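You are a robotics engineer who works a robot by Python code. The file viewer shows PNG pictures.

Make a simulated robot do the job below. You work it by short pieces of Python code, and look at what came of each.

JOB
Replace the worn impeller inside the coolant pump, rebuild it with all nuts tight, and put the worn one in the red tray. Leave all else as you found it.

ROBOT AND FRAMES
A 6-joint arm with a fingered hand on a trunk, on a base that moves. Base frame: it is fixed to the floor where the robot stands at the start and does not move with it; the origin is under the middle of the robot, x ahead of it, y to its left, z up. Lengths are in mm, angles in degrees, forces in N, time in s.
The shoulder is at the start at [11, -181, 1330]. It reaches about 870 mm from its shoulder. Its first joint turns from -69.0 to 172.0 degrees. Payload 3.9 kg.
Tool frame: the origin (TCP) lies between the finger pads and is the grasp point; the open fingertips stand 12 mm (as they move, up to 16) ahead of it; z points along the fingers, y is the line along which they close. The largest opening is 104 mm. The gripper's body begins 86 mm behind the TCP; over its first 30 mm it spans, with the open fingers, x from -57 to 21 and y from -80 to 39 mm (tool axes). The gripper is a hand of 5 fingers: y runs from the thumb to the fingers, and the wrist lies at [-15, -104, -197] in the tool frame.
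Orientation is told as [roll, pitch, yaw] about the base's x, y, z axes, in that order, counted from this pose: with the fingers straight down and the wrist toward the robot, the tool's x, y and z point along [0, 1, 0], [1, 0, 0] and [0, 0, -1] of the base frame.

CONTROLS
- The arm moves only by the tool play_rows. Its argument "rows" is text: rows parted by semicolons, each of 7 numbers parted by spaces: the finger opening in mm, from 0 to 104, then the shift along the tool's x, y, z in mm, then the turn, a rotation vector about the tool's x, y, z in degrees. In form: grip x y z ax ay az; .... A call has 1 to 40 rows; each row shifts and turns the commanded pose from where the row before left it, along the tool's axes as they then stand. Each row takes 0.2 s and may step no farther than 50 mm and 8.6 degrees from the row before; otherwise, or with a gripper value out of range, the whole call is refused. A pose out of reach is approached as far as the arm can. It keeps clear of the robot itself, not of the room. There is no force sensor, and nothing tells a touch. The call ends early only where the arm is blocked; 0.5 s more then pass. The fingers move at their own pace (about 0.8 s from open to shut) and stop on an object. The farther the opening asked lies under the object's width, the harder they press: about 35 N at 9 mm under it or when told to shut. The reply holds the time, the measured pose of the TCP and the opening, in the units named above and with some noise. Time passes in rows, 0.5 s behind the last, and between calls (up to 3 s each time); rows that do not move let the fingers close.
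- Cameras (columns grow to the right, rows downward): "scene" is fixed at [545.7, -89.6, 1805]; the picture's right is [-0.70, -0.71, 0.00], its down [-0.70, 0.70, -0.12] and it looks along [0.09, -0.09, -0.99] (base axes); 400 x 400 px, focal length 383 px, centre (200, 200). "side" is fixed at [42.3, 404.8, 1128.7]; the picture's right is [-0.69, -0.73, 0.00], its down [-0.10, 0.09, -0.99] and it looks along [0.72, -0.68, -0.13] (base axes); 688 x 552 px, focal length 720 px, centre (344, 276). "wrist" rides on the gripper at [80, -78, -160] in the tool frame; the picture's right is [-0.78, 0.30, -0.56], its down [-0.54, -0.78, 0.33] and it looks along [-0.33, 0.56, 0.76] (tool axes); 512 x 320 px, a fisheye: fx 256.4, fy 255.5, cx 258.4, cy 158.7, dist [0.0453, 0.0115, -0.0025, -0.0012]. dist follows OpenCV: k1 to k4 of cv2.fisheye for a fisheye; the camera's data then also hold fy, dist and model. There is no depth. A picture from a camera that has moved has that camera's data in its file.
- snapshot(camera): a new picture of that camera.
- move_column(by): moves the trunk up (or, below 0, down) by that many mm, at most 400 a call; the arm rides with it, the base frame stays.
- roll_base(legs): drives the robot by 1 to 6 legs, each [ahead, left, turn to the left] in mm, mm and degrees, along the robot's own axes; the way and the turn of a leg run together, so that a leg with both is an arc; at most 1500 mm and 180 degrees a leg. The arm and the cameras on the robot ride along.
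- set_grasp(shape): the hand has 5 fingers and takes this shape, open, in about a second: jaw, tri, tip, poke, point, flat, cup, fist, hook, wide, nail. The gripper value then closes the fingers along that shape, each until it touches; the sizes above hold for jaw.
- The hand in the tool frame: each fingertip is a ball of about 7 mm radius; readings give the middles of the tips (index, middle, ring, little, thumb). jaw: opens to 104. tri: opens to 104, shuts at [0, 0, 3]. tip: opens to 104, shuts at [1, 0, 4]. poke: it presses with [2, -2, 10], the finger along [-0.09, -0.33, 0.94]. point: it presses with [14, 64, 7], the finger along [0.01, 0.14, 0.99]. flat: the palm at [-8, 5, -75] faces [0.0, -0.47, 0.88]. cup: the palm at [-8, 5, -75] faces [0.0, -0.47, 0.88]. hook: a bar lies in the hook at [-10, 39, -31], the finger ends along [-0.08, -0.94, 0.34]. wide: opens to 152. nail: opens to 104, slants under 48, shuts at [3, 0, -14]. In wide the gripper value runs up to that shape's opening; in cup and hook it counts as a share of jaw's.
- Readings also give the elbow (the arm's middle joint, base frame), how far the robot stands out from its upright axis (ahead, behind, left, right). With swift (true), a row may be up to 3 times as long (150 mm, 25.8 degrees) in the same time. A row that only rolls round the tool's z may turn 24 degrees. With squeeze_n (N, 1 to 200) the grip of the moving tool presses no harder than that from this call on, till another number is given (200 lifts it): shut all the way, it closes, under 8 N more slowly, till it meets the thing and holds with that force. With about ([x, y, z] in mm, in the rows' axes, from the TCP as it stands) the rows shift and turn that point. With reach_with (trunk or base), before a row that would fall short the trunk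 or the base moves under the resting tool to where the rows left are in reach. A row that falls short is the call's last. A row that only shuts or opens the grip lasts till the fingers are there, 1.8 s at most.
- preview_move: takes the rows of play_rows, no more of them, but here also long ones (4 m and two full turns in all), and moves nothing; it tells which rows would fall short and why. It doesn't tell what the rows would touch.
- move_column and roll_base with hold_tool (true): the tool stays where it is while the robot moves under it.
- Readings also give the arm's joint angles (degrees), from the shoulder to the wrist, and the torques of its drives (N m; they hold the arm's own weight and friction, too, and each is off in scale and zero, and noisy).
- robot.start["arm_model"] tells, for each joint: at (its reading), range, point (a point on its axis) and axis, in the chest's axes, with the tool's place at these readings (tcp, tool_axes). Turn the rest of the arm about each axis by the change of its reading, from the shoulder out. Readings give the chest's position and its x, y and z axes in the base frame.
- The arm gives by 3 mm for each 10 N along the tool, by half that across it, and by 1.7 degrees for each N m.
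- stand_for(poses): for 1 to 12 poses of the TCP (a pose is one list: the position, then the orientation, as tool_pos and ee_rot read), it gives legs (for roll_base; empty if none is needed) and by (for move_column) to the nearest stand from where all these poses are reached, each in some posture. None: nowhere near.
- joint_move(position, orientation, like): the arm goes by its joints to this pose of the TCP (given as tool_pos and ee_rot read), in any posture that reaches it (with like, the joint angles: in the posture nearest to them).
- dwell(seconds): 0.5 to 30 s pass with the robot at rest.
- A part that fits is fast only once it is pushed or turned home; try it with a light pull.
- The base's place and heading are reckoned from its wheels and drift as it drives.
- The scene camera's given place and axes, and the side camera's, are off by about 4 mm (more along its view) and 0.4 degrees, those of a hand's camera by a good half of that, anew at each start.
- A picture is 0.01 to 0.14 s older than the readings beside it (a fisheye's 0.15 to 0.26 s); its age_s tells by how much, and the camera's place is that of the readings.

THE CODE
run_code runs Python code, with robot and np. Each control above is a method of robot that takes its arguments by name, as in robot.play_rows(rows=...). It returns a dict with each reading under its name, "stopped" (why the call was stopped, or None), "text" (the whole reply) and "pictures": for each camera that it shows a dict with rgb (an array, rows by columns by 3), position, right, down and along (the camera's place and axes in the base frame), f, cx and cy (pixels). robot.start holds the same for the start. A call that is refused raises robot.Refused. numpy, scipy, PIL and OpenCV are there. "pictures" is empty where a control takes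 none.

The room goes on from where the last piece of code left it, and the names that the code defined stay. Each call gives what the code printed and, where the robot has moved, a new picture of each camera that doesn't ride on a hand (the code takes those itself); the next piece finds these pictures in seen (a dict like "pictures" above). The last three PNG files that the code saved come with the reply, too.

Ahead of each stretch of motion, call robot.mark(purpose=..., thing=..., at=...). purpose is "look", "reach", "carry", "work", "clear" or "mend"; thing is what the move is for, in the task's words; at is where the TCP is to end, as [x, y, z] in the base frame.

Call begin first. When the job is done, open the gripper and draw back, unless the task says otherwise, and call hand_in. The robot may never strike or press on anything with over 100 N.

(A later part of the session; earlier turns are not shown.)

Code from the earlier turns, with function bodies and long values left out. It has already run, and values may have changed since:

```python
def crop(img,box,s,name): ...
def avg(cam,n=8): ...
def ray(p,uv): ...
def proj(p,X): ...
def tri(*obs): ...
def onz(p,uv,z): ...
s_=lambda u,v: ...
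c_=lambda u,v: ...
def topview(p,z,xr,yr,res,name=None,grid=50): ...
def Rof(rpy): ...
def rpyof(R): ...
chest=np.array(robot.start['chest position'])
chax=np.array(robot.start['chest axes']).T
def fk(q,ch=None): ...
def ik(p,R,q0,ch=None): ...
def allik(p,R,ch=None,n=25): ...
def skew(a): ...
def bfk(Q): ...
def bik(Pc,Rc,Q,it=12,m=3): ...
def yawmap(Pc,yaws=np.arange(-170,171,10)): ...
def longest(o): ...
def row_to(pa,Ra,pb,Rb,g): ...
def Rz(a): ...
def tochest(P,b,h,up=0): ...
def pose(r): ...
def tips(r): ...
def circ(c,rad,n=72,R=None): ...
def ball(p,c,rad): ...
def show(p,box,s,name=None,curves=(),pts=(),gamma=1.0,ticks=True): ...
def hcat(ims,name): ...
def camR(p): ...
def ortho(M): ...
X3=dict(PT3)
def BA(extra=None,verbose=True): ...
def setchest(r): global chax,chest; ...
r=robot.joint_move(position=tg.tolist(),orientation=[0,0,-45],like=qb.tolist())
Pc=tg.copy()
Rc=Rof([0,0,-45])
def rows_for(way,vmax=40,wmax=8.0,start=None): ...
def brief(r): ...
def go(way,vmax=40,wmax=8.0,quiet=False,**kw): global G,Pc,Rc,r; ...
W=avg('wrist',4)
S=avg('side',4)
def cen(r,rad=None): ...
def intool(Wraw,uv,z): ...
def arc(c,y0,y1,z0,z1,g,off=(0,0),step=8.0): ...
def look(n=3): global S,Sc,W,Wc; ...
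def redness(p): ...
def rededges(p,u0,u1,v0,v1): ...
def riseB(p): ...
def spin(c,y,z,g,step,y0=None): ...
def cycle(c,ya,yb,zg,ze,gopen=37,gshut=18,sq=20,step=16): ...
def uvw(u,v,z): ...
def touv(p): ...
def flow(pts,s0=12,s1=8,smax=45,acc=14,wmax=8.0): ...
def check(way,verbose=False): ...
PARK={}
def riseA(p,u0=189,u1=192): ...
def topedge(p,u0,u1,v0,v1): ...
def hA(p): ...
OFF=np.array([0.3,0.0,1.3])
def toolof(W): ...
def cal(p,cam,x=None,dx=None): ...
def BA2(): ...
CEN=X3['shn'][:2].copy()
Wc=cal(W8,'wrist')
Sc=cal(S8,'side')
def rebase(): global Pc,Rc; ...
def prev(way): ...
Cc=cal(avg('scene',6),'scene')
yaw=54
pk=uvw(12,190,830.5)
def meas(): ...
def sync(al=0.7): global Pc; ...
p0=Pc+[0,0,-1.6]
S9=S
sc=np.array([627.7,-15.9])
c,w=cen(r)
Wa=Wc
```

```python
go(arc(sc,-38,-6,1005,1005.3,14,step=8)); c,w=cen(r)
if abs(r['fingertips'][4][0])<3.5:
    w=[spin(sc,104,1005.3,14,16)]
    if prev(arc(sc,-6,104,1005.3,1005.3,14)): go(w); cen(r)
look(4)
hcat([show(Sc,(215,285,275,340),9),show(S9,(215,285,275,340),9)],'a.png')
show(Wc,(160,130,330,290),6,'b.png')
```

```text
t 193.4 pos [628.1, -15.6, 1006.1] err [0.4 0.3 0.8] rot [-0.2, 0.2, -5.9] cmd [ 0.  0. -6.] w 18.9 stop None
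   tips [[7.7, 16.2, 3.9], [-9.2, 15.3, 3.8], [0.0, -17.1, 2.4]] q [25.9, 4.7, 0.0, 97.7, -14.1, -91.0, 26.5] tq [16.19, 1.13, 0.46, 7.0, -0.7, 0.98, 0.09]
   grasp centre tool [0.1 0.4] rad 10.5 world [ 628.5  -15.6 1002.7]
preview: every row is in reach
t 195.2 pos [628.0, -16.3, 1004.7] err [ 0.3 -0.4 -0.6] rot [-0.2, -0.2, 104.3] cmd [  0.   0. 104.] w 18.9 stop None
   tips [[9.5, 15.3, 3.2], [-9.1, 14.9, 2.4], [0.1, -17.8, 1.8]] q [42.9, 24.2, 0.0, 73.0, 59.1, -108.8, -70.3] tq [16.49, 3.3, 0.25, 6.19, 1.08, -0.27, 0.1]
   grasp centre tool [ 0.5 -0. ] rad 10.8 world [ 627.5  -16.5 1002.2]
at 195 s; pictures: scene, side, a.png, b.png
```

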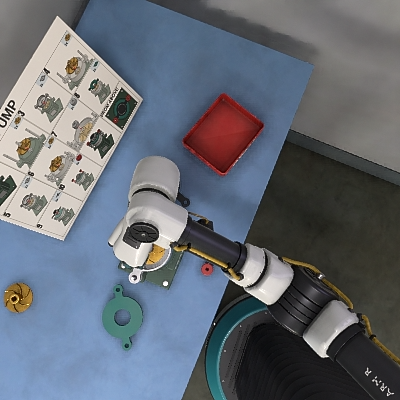

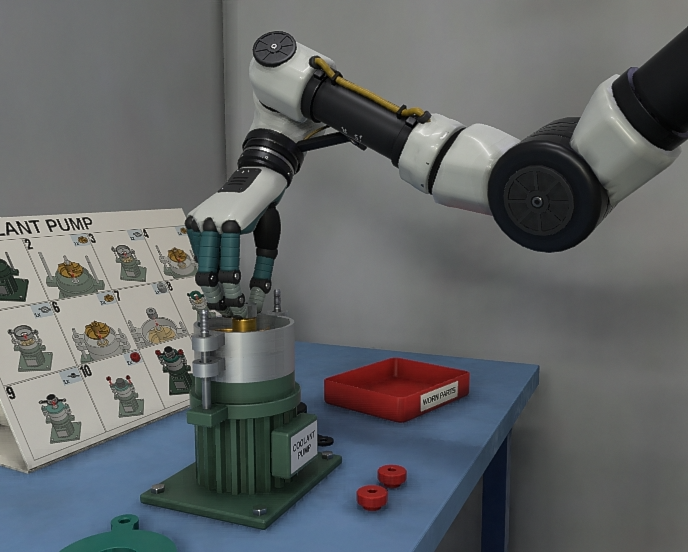

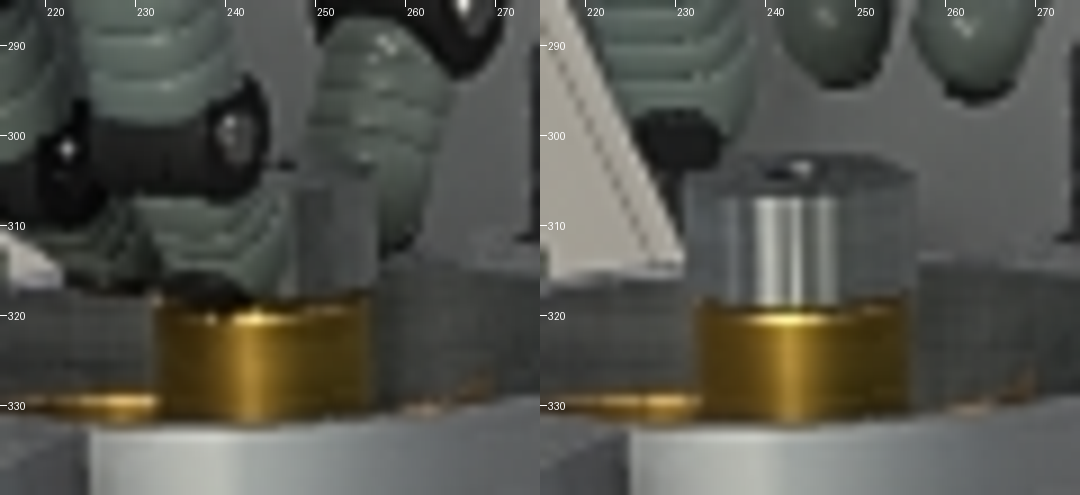

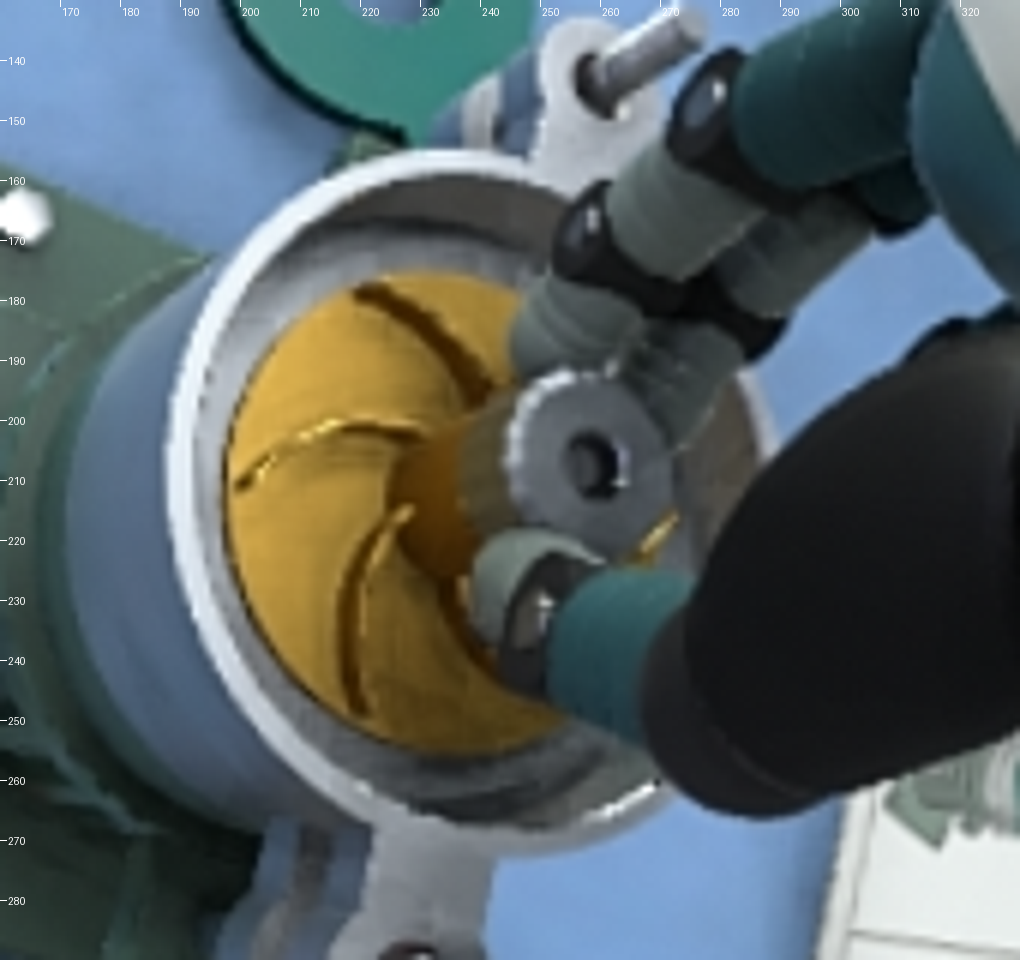

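```python
def prof(p,u0,u1,v0,v1):
    a_=p['rgb'][v0:v1,u0:u1].astype(float).mean(1); return a_[:,2].round(0).astype(int)
print(prof(S9,249,254,296,324)); print(prof(S,249,254,296,324))
h=0.58
for i in range(3):
    cycle(sc,-66,104,1004.8+h,1004.8+h+3.0,gopen=31,gshut=14,step=18.1); c,w=cen(r); look(3); h+=0.59
    dz=meas()[0][2]-Pc[2]; print('dz',dz.round(1),prof(S,249,254,296,324))
    if dz>0.6 or np.abs(c).max()>3: break
hcat([show(Sc,(215,285,275,340),9),show(S9,(215,285,275,340),9)],'a.png')
show(Wc,(160,130,330,290),6,'b.png')
```

```text
[96 94 94 94 95 97 71 55 61 62 74 78 75 77 77 77 73 74 74 75 70 66 34 40 22 13 14 18]
[73 66 56 68 64 65 64 62 67 72 62 62 61 62 63 62 61 61 61 61 57 45 23 46 19 13 15 19]
t 201.3 pos [628.5, -16.8, 1008.6] err [ 0.8 -0.9  0.2] rot [0.0, -0.4, 104.2] cmd [  0.   0. 104.] w 17.8 stop None
   tips [[8.5, 15.2, 4.0], [-10.8, 15.2, 2.7], [0.3, -17.2, 2.7]] q [43.1, 24.3, 0.0, 73.2, 59.3, -109.1, -69.9] tq [17.51, 4.08, 0.58, 6.29, 1.11, -0.37, 0.29]
   grasp centre tool [-1.2  0.4] rad 10.7 world [ 629.5  -16.1 1005.5]
dz -0.0 [55 70 65 63 70 63 51 56 57 58 56 55 58 57 58 60 57 57 60 60 57 33 11 41 20 14 14 20]
t 207.6 pos [629.6, -16.6, 1008.2] err [ 1.9 -0.7 -0.8] rot [-0.4, -0.2, 104.1] cmd [  0.   0. 104.] w 18.1 stop None
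   tips [[9.2, 15.2, 4.1], [-9.0, 14.2, 2.5], [-1.0, -16.9, 2.9]] q [43.0, 24.3, 0.0, 73.5, 59.2, -108.8, -69.9] tq [18.26, 3.71, 0.16, 6.72, 1.05, -0.35, 0.22]
   grasp centre tool [0.9 0.2] rad 10.2 world [ 628.7  -16.6 1005. ]
dz -0.7 [66 76 67 72 77 54 58 62 67 66 65 65 65 65 66 65 63 64 66 67 58 17  6 51 18 13 14 19]
t 213.7 pos [629.4, -15.7, 1009.7] err [1.7 0.2 0.1] rot [0.0, -0.1, 103.8] cmd [  0.   0. 104.] w 17.3 stop None
   tips [[9.2, 15.2, 4.1], [-10.3, 15.1, 2.5], [-1.0, -16.9, 2.9]] q [43.1, 24.3, 0.0, 73.5, 59.2, -109.1, -69.4] tq [17.92, 3.22, 0.05, 6.75, 1.27, 0.17, 0.13]
   grasp centre tool [-0.5  0.6] rad 10.5 world [ 629.7  -15.  1006.5]
dz -0.1 [65 66 64 71 55 55 61 62 62 60 58 62 62 61 60 60 56 59 61 59 29 14  8 50 19 13 15 19]
at 214 s; pictures: scene, side, a.png, b.png
```

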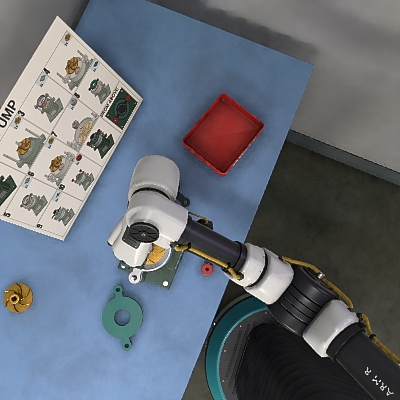

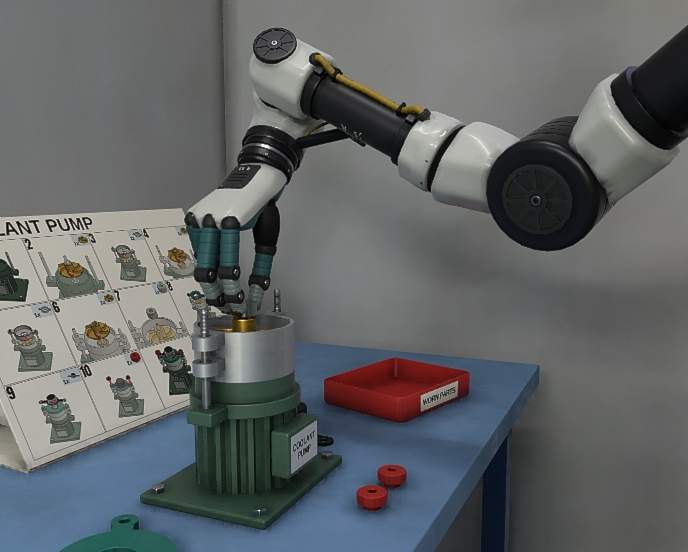

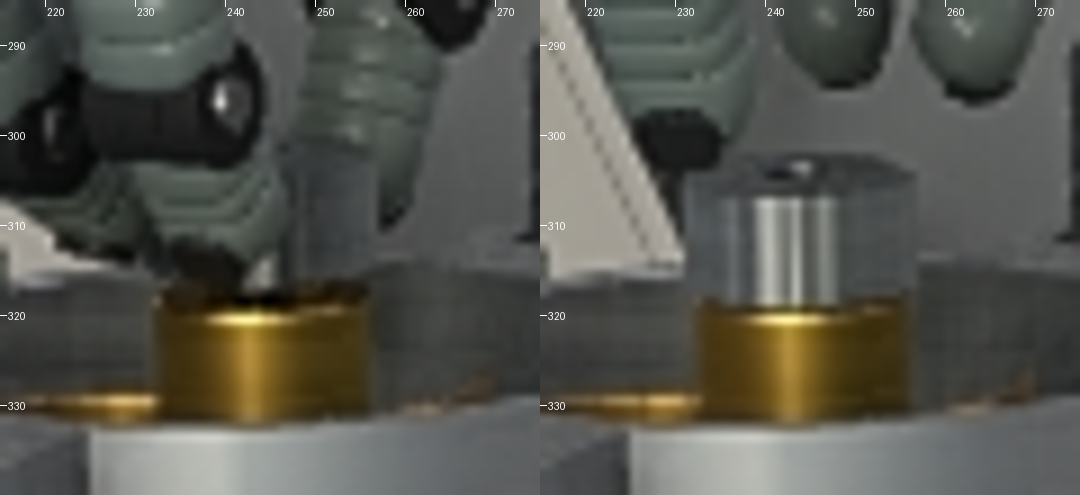

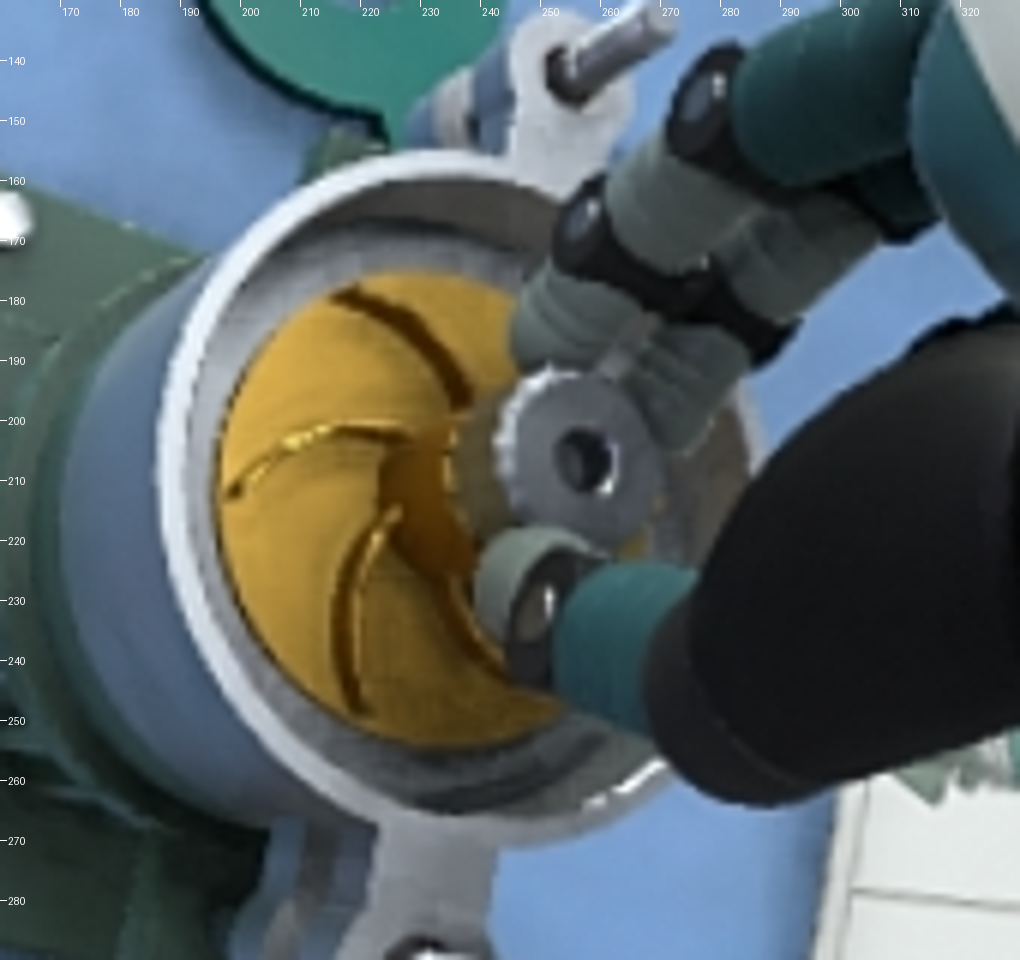

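```python
def nutbot(p,u0=249,u1=254):
    pr=p['rgb'][296:324,u0:u1,2].astype(float).mean(1); pl=np.median(pr[7:13]); hh=0.6*pl
    i=8+np.where(pr[8:]<hh)[0][0]; return 296+.5+i-(hh-pr[i])/(pr[i-1]-pr[i])
print(nutbot(S9),nutbot(S)); e0=nutbot(S); h=2.2
for i in range(6):
    cycle(sc,-66,104,1004.4+h,1004.4+h+3.2,gopen=31,gshut=14,step=18.1); c,w=cen(r); look(3)
    e=nutbot(S); d=e0-e; e0=e; h+=0.58
    dz=meas()[0][2]-Pc[2]; print('dz',dz.round(1),'rise',round(d,2),round(e,2),prof(S,249,254,296,324))
    if d>1.0 or dz>1.0 or d<0.15 or np.abs(c).max()>3: break
hcat([show(Sc,(215,285,275,340),9),show(S9,(215,285,275,340),9)],'a.png')
show(Wc,(160,130,330,290),6,'b.png')
```

```text
318.28282208588956 316.23333333333335
t 219.6 pos [627.5, -16.8, 1008.4] err [-0.2 -0.9 -1.4] rot [0.1, 0.1, 104.2] cmd [  0.   0. 104.] w 18.0 stop None
   tips [[9.0, 15.0, 4.4], [-10.3, 15.1, 2.5], [-0.9, -17.5, 1.8]] q [43.1, 24.3, 0.0, 73.5, 59.2, -109.3, -69.6] tq [16.91, 4.22, 0.28, 6.86, 0.84, -0.45, 0.15]
   grasp centre tool [-0.7  0.2] rad 10.7 world [ 628.2  -16.4 1005.5]
dz -1.1 rise 0.14 316.09 [66 61 63 65 54 57 60 62 63 63 63 62 63 63 66 67 63 63 65 47 32 21 15 51 18 14 14 20]
at 220 s; pictures: scene, side, a.png, b.png
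```

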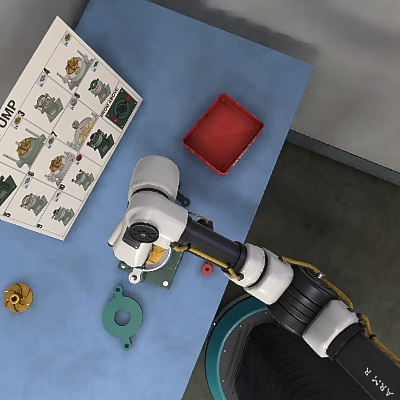

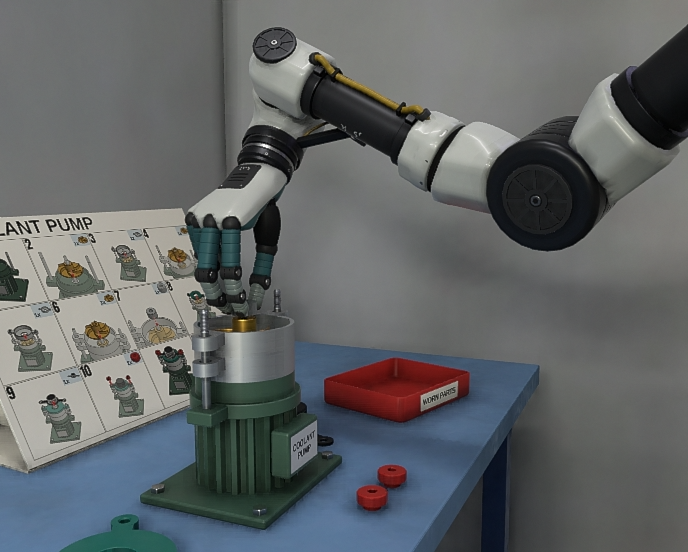

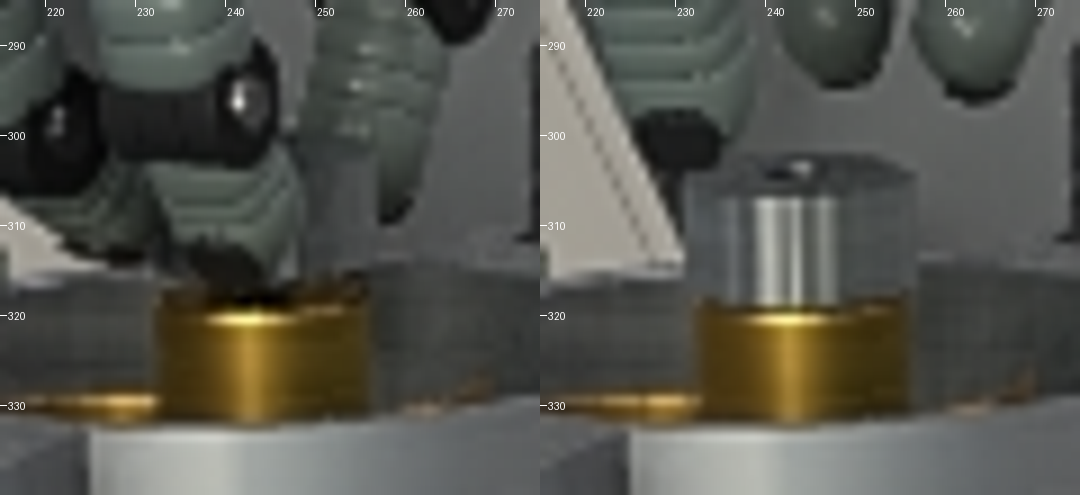

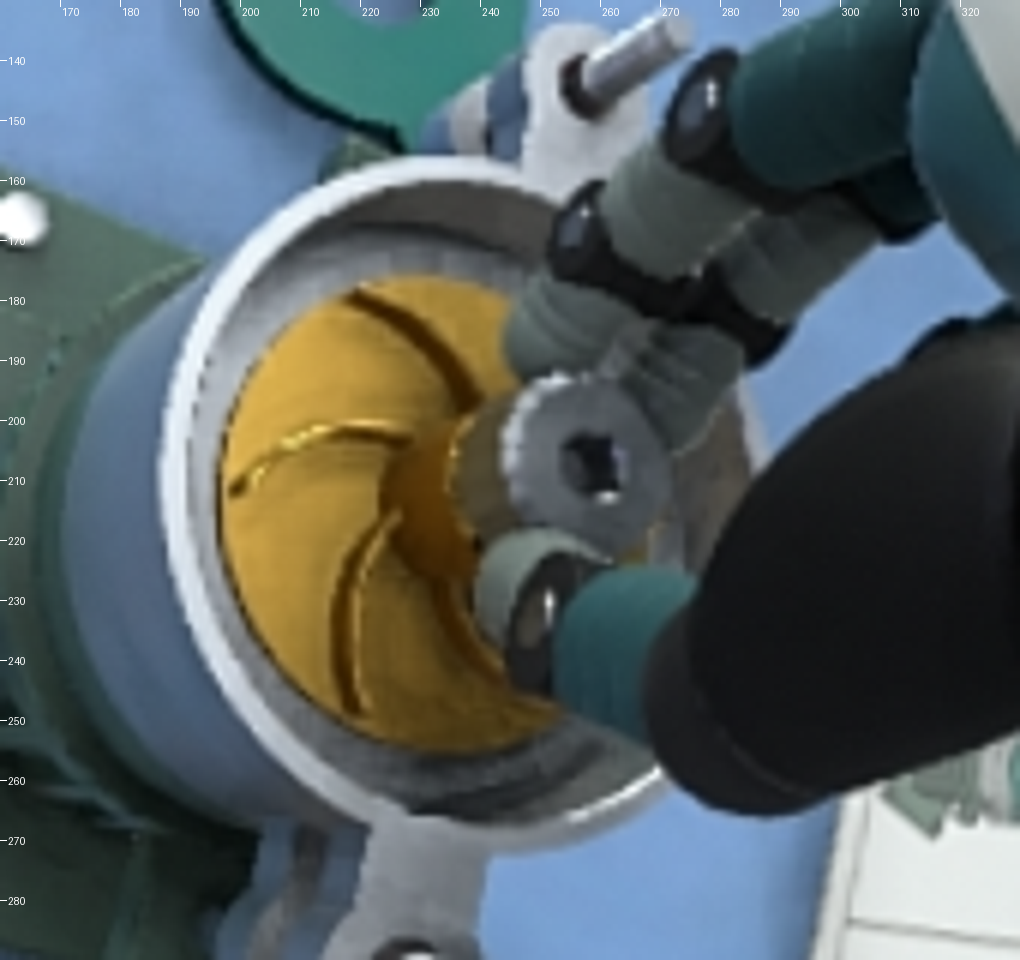

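```python
h=2.75
for i in range(6):
    cycle(sc,-66,104,1004.4+h,1004.4+h+3.2,gopen=31,gshut=14,step=18.1); c,w=cen(r); look(3); h+=0.57
    dz=meas()[0][2]-Pc[2]; print('dz',dz.round(1),prof(S,249,254,296,324),prof(S,242,245,296,324))
    if dz>0.45 or np.abs(c).max()>3: break
hcat([show(Sc,(215,285,275,340),9),show(S9,(215,285,275,340),9)],'a.png')
show(Wc,(160,130,330,290),6,'b.png')
```

```text
t 225.7 pos [630.1, -15.9, 1010.4] err [2.4 0.  0. ] rot [-0.2, -0.2, 104.0] cmd [  0.   0. 104.] w 17.8 stop None
   tips [[9.5, 15.8, 3.6], [-8.7, 13.3, 3.2], [0.3, -16.9, 1.5]] q [43.2, 24.4, 0.0, 73.3, 59.4, -109.1, -69.7] tq [17.19, 4.82, 0.18, 6.42, 0.95, -0.63, 0.16]
   grasp centre tool [2.4 0.2] rad 10.2 world [ 627.8  -16.3 1007.6]
dz -0.1 [66 67 78 56 57 62 67 73 71 71 73 72 73 73 73 72 71 73 74 42 30 23 17 50 18 13 14 19] [ 54  42  36  65  69  71  80  80  81  84  78  82  82  75  69  62  60  89  99  65  67  16   0  29 145  48  44  52]
t 232.0 pos [628.7, -15.8, 1009.2] err [ 1.   0.1 -1.7] rot [0.1, -0.3, 104.2] cmd [  0.   0. 104.] w 17.1 stop None
   tips [[8.9, 15.2, 3.5], [-9.0, 15.3, 2.5], [-0.9, -16.8, 2.7]] q [43.4, 24.3, 0.0, 73.1, 59.2, -109.3, -69.8] tq [18.82, 3.93, 0.56, 7.33, 0.73, -0.06, 0.14]
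   grasp centre tool [-0.1  0.5] rad 10.3 world [ 628.7  -15.3 1006.3]
dz -1.6 [63 66 61 52 55 57 65 65 64 63 64 63 64 65 66 65 62 62 50 68 33 24 21 48 18 13 15 20] [ 51  51  33  21  28  47  60  84  86  82  80  80  87  88  80  77  64  45  42  82  88  22   0  29 146  49  44  53]
t 237.9 pos [628.7, -15.9, 1009.6] err [ 1.   0.  -1.9] rot [0.4, -0.2, 104.1] cmd [  0.   0. 104.] w 17.6 stop None
   tips [[8.9, 15.2, 3.5], [-9.0, 15.3, 2.5], [0.5, -16.3, 3.2]] q [43.4, 24.3, 0.0, 73.2, 59.3, -109.4, -69.4] tq [18.73, 3.96, 0.64, 7.47, 1.22, 0.12, 0.05]
   grasp centre tool [-0.1  0.7] rad 10.0 world [ 628.6  -15.1 1006.5]
dz -1.4 [65 66 51 51 54 61 65 63 63 64 63 63 61 63 65 66 63 59 51 57 36 27 23 48 18 13 14 19] [ 50  41  27  33  40  54  79  80  81  82  83  79  87  82  77  72  55  49  59  20  19  14   0  31 146  49  44  53]
t 244.0 pos [628.7, -17.2, 1012.8] err [ 1.  -1.3  0.7] rot [-0.2, -0.4, 104.0] cmd [  0.   0. 104.] w 17.7 stop None
   tips [[9.1, 17.1, 3.5], [-9.0, 15.3, 2.5], [-0.2, -16.8, 2.4]] q [43.1, 24.6, 0.0, 74.0, 59.8, -109.3, -69.2] tq [15.64, 3.9, 0.34, 6.26, 1.19, -0.53, 0.2]
   grasp centre tool [1.6 0.9] rad 10.8 world [ 627.   -16.6 1010. ]
dz 0.8 [55 59 59 64 67 53 52 54 55 55 56 56 55 55 57 56 59 79 63 82 42 30 29 52 17 13 15 20] [ 31  43  47  66  78  80  79  75  75  84  84  76  72  67  55  50  59  40  57  41  37  41  31  31 145  47  43  51]
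at 244 s; pictures: scene, side, a.png, b.png
```

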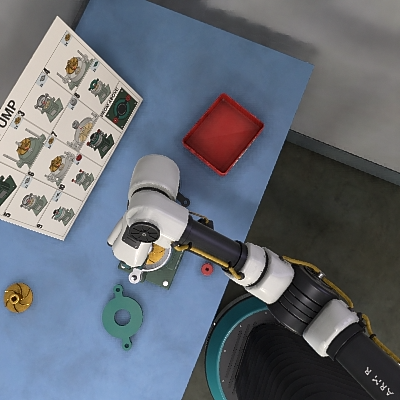

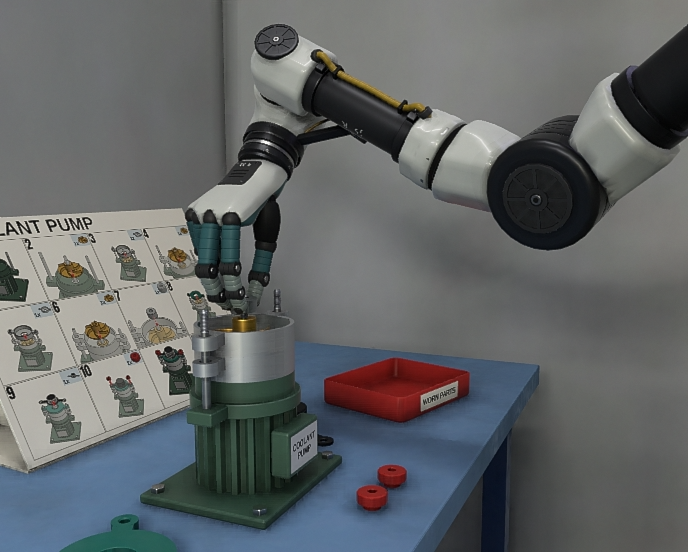

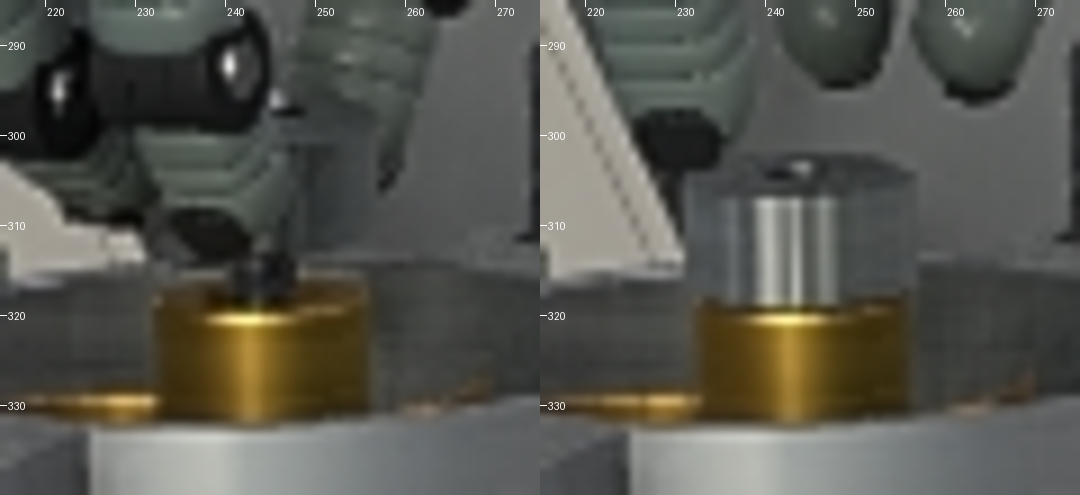

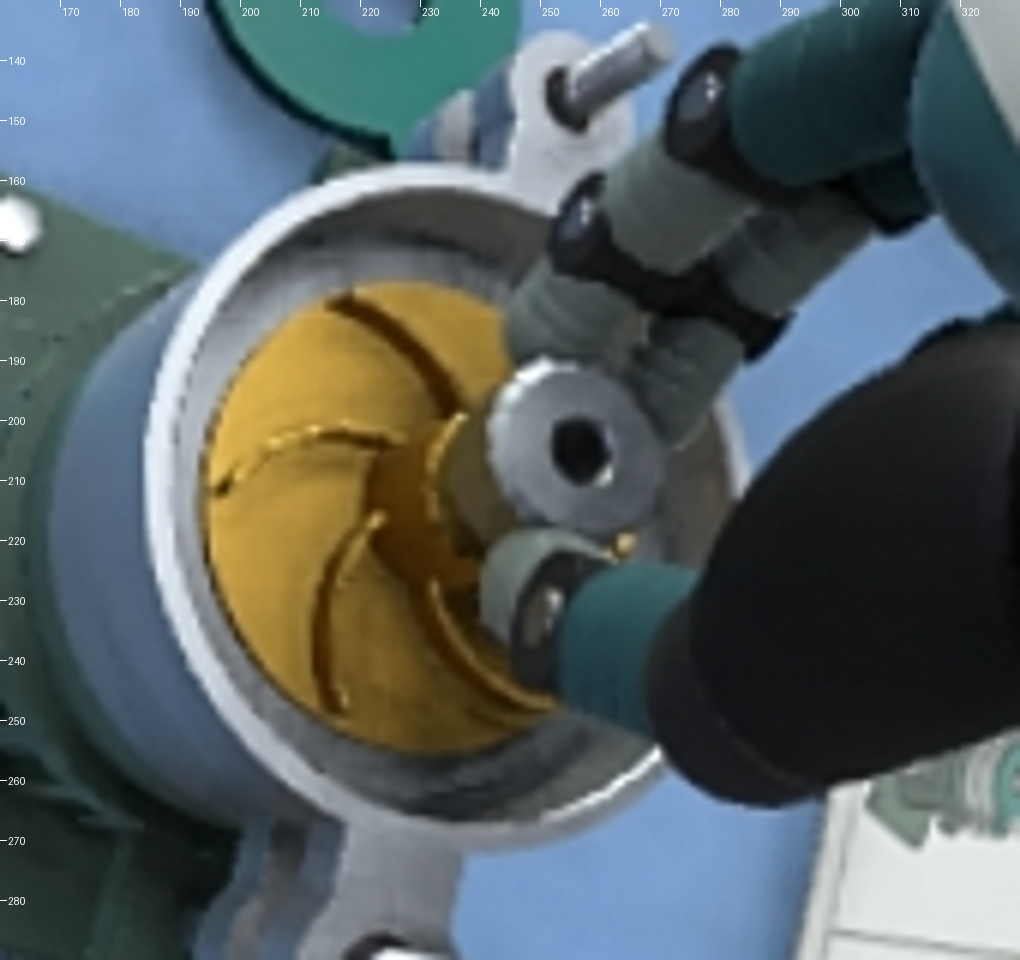

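```python
pk=uvw(-140,55,832.6)
w=flow([([*sc,1024],104,14),([*sc,1034],100,14),(uvw(-70,20,1036),88,14),(uvw(-132,50,975),70,14),(uvw(-140,55,880),62,14),(pk+[0,0,7],62,14)],s0=6,s1=7)+[(pk,62,14,2),(pk,62,14,1)]
if check(w) and prev(w):
    robot.mark(purpose='carry',thing='shaft nut to the table',at=pk.tolist())
    go(w); cen(r); look(3); print(meas()[0])
    u,v=proj(Sc,pk); show(Sc,(u-50,v-35,u+50,v+35),9,'a.png',[circ([*meas()[0][:2],820.8],12.5)])
    show(Wc,(190,140,330,280),6,'b.png')
    Cc=cal(avg('scene',8),'scene'); C_top3b=Cc; S_top3b=Sc
    hcat([show(Sc,(215,285,275,340),10),show(Cc,(120,220,175,275),10)],'c.png')
```

```text
check rows 13 err 0.0 sv 57 qmin [  -5.   18.   75.   37. -110.  -68.] qmax [ 44.  38. 124.  69. -70. -20.] elbow zmin [ 145. -221. 1013.]
preview: every row is in reach
t 247.8 pos [476.6, -19.0, 832.6] err [-0.8 -1.4  0. ] rot [0.1, 0.0, 62.0] cmd [ 0.  0. 62.] w 18.0 stop None
   tips [[9.9, 15.7, 3.8], [-9.0, 15.3, 2.5], [-0.7, -16.0, 3.7]] q [-4.7, 17.7, 0.0, 108.2, 36.9, -70.5, -31.7] tq [7.48, 5.15, 0.3, 6.27, -0.39, 0.62, -0.02]
   grasp centre tool [0.8 1.1] rad 10.2 world [476.5 -17.6 829.3]
[476.38 -18.88 832.16]
at 248 s; pictures: scene, side, a.png, b.png, c.png
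```

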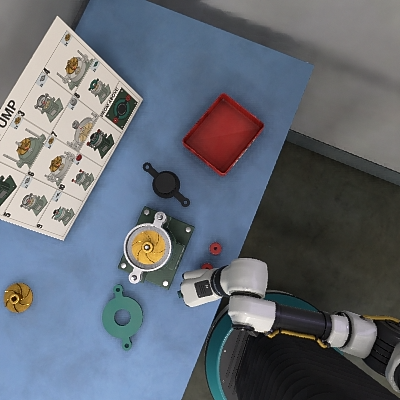

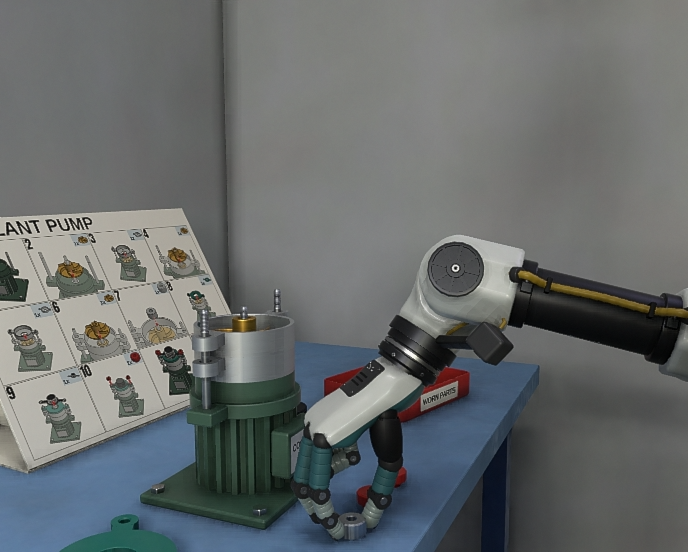

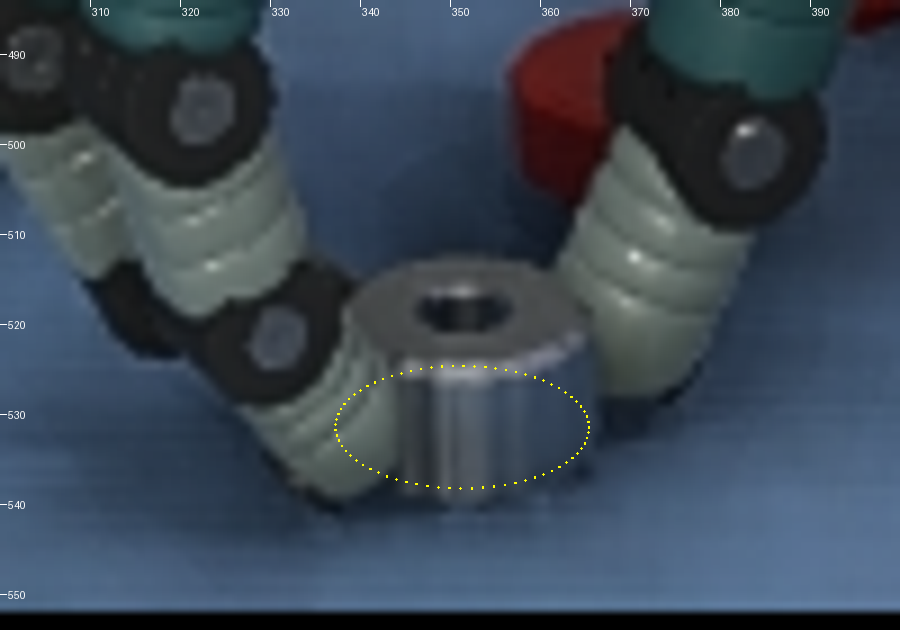

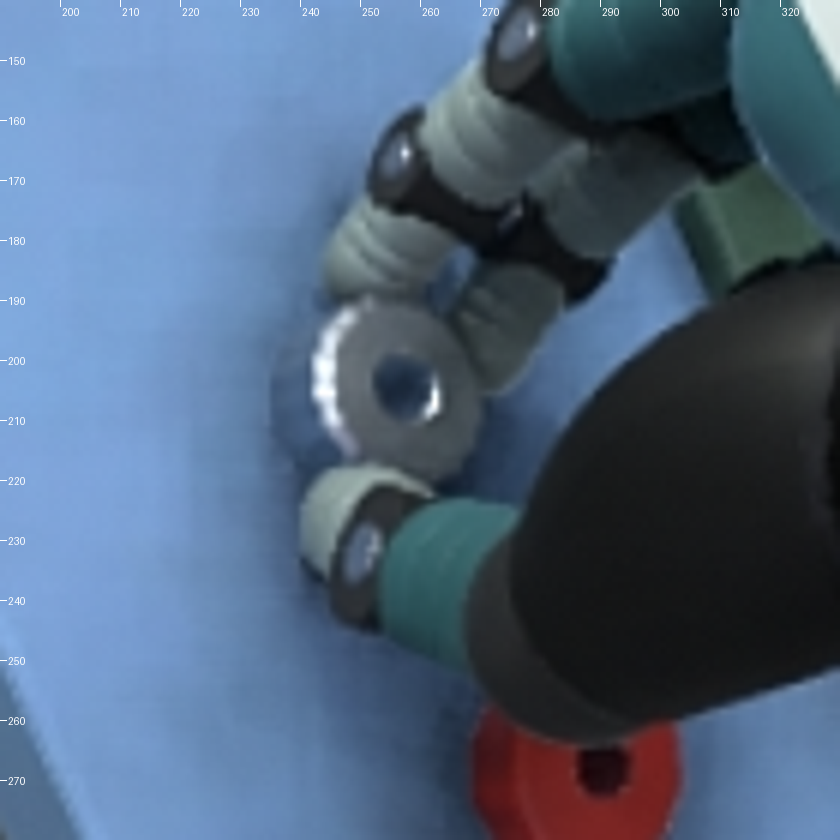

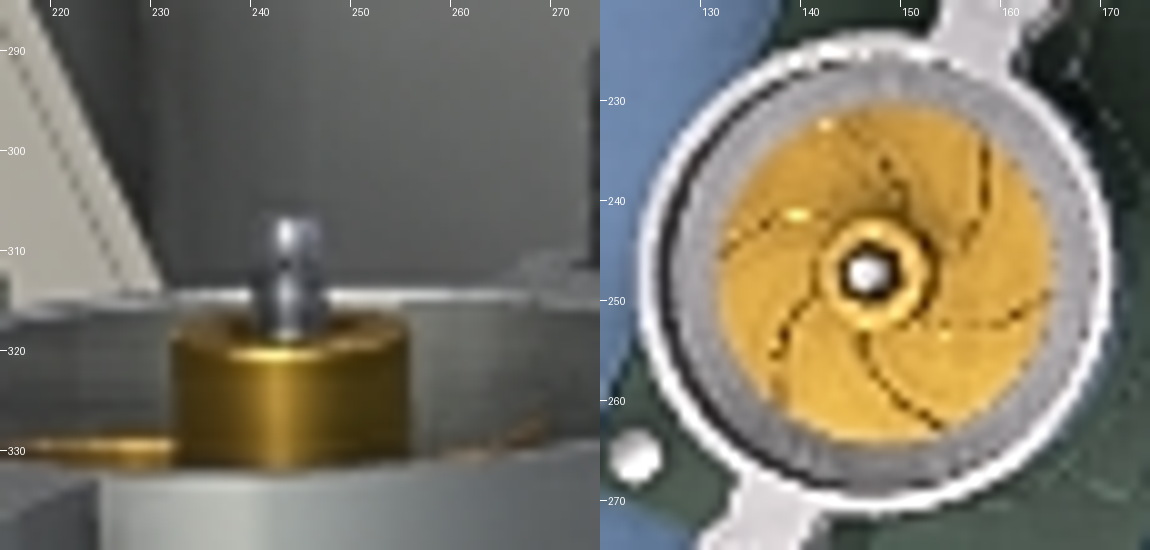

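```python
def reachable(p,yaw):
    rows=row_to(Pc,Rc,p,Rof([0,0,yaw]),30); t=robot.preview_move(rows=rows)['text'].split('\n')[0]
    q=np.array([[20,10,90,10,-65,-(yaw-26)*.8]],float); setchest(r)
    q,e,dt,sv=bik((chax.T@(np.array(p)-chest))[None],(chax.T@Rof([0,0,yaw]))[None],q,it=40,m=2)
    return ('ok ' if 'short' not in t else 'NO ')+str(q[0].round(0))+' sv %d e %d'%(sv[0],e[0])
for (u,v),yaws in [((-125,170),(60,70,80,90)),((-110,265),(90,100,110,120)),((-135,-165),(0,22,45,60)),((-45,-200),(22,45,60)),((125,140),(25,40,55))]:
    for yaw in yaws: print(u,v,yaw,reachable(uvw(u,v,845),yaw),'|',reachable(uvw(u,v,1000),yaw))
topview(Cc,821,(380,880),(-480,380),0.8,'a.png')
```

```text
-125 170 60 NO [  1.  -7. 107.  14. -77. -35.] sv 91 e 0 | NO [  12.  -10.  125.   11. -105.  -29.] sv 61 e 0
-125 170 70 NO [  3.  -4. 106.  22. -81. -43.] sv 91 e 0 | ok [  13.   -5.  124.   21. -108.  -32.] sv 60 e 0
-125 170 80 ok [  5.  -1. 104.  28. -85. -51.] sv 92 e 0 | ok [  15.   -1.  122.   30. -110.  -37.] sv 61 e 0
-125 170 90 ok [  8.   1. 101.  33. -90. -58.] sv 94 e 0 | ok [  17.    2.  120.   38. -113.  -42.] sv 63 e 0
-110 265 90 NO [ 12. -15.  93.  18. -88. -61.] sv 99 e 0 | NO [  21.  -21.  111.   13. -113.  -53.] sv 72 e 0
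-110 265 100 NO [ 15. -14.  90.  22. -93. -68.] sv 101 e 0 | NO [  24.  -18.  108.   20. -113.  -57.] sv 74 e 19
-110 265 110 NO [ 18. -12.  86.  25. -97. -76.] sv 102 e 0 | NO [  26.  -16.  105.   25. -113.  -63.] sv 78 e 40
-110 265 120 NO [  22.  -12.   81.   27. -102.  -84.] sv 102 e 0 | NO [  29.  -15.  101.   30. -113.  -68.] sv 83 e 62
-135 -165 0 ok [-12.  39.  98.  16. -54.  40.] sv 87 e 0 | NO [-27.  82. 121.  36. -52.  71.] sv 7 e 49
-135 -165 22 ok [-14.  47.  97.  38. -44.  13.] sv 69 e 0 | NO [-24.  85. 119.  59. -39.  34.] sv 2 e 87
-135 -165 45 ok [-10.  52.  92.  67. -46. -25.] sv 60 e 0 | NO [-20.  82. 111.  80. -37.  -2.] sv 11 e 56
-135 -165 60 ok [ -4.  52.  85.  79. -55. -48.] sv 64 e 0 | NO [-18.  86. 104.  96. -40. -27.] sv 11 e 21
-45 -200 22 ok [ 12.  38.  73.  42. -51.  -8.] sv 70 e 0 | ok [  9.  55.  94.  51. -65.   8.] sv 57 e 0
-45 -200 45 ok [ 19.  41.  62.  63. -59. -44.] sv 57 e 0 | ok [ 16.  56.  86.  70. -69. -24.] sv 55 e 0
-45 -200 60 ok [ 29.  40.  49.  68. -68. -67.] sv 39 e 0 | ok [ 24.  53.  77.  75. -79. -44.] sv 54 e 0
125 140 25 ok [ 47.  -4.  32.  -7. -42.   7.] sv 43 e 0 | ok [ 46.  -5.  63.  -6. -72.   4.] sv 94 e 0
125 140 40 ok [ 50.  -2.  29.  10. -43. -18.] sv 32 e 0 | ok [ 48.  -2.  62.   7. -74. -13.] sv 89 e 0
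125 140 55 NO [ 57.   1.  18.  25. -45. -42.] sv 4 e 5 | ok [ 51.   1.  58.  18. -76. -29.] sv 75 e 0
at 248 s; pictures: scene, side, a.png
```

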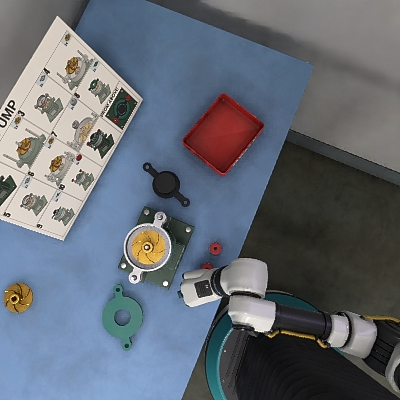

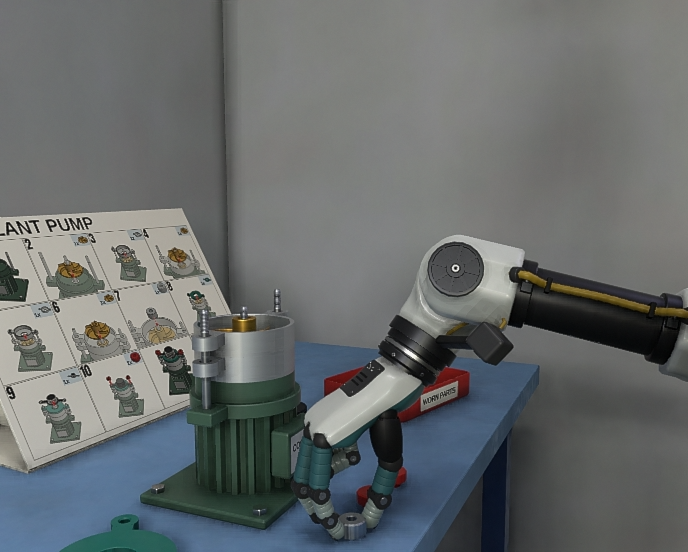

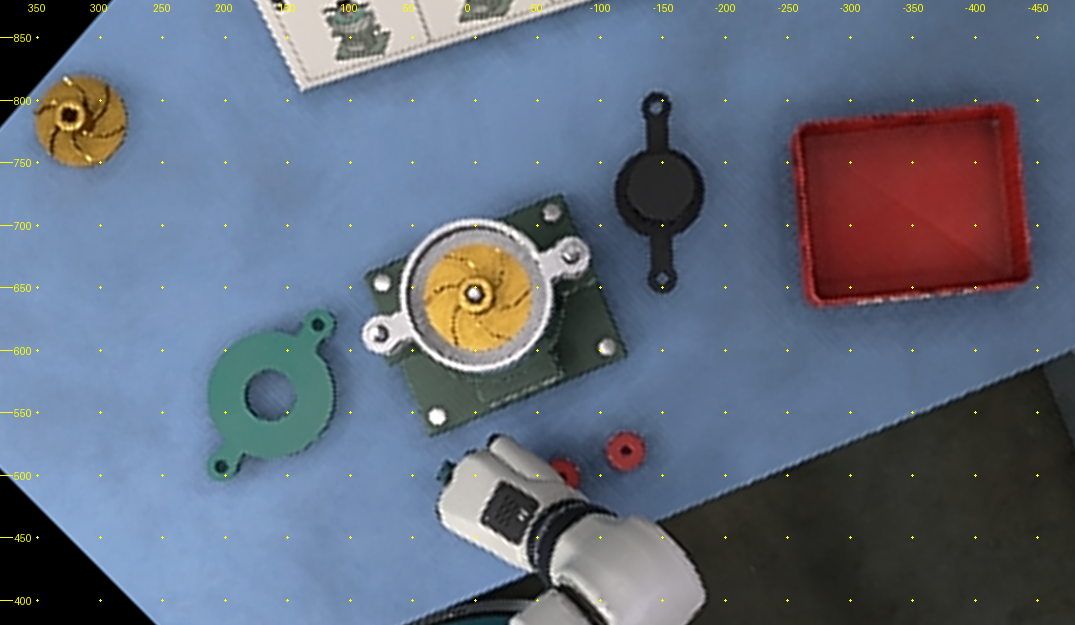

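```python
for yaw in (30,40): print(reachable(uvw(110,178,843),yaw),reachable(uvw(110,178,1000),yaw))
robot.mark(purpose='clear',thing='shaft nut',at=(Pc+[0,0,25]).tolist())
go([(Pc+[0,0,0.8],62,36,1,1),(Pc+[0,0,0.8],62,36,1)]); look(2); PARK['shn']=dict(cmd=Pc.copy(),meas=Wc['tool'][0],yaw=62,W=W)
show(Wc,(190,140,330,280),5,'c.png')
w=flow([(Pc+[0,0,25],62,36),(uvw(-138,50,930),56,36),(uvw(-110,30,1020),45,36),(uvw(-35,8,1040),33,38),([*sc,1018],30,38)],s0=10,s1=7)
w+=[(w[-1][0],30,38,2)]
if check(w) and prev(w):
    robot.mark(purpose='reach',thing='top impeller',at=[628,-16,991])
    go(w); look(6); tp,tR=Wc['tool']; T=tp+np.array(r['fingertips'])[[0,1,4]]@tR.T; print(tp)
    cvs=[circ([*CEN,993.7],11.8,36),circ([*CEN,1004.6],3,16),circ([*CEN,969],35)]
    show(Wc,(180,160,290,270),9,'b.png',cvs)
    topview(Wc,993.7,(608,648),(-36,4),0.05,'a.png',grid=0)
```

```text
ok [ 43.  -7.  39.  -7. -45.   3.] sv 57 e 0 ok [ 44.  -9.  67.  -7. -74.  -0.] sv 100 e 0
ok [ 44.  -6.  38.   4. -47. -13.] sv 53 e 0 ok [ 45.  -7.  67.   2. -75. -11.] sv 98 e 0
t 249.3 pos [477.0, -19.1, 832.5] err [-0.4 -1.5 -0.9] rot [0.1, 0.0, 62.0] cmd [ 0.  0. 62.] w 36.8 stop None
   tips [[9.0, 24.9, 4.4], [-8.8, 25.0, 4.5], [-0.3, -25.9, 3.1]] q [-4.7, 17.7, 0.0, 108.2, 36.8, -70.5, -31.7] tq [6.35, 4.98, 0.65, 6.69, -0.44, 0.51, 0.0]
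check rows 11 err 0.0 sv 52 qmin [ -5.  19. 102.  21. -95. -30.] qmax [ 25.  30. 128.  38. -72.   4.] elbow zmin [ 148. -224. 1017.]
preview: every row is in reach
t 252.5 pos [626.8, -17.0, 1019.3] err [-0.9 -1.1  1.3] rot [0.1, 0.0, 29.7] cmd [ 0.  0. 30.] w 37.5 stop None
   tips [[8.7, 25.8, 3.0], [-8.8, 25.0, 4.5], [0.1, -27.9, 3.8]] q [24.8, 17.7, 0.0, 103.6, 19.4, -90.5, 1.0] tq [13.14, 4.5, 0.33, 5.95, -0.72, 0.55, 0.04]
[ 626.62  -16.49 1019.04]
at 253 s; pictures: scene, side, c.png, b.png, a.png
```

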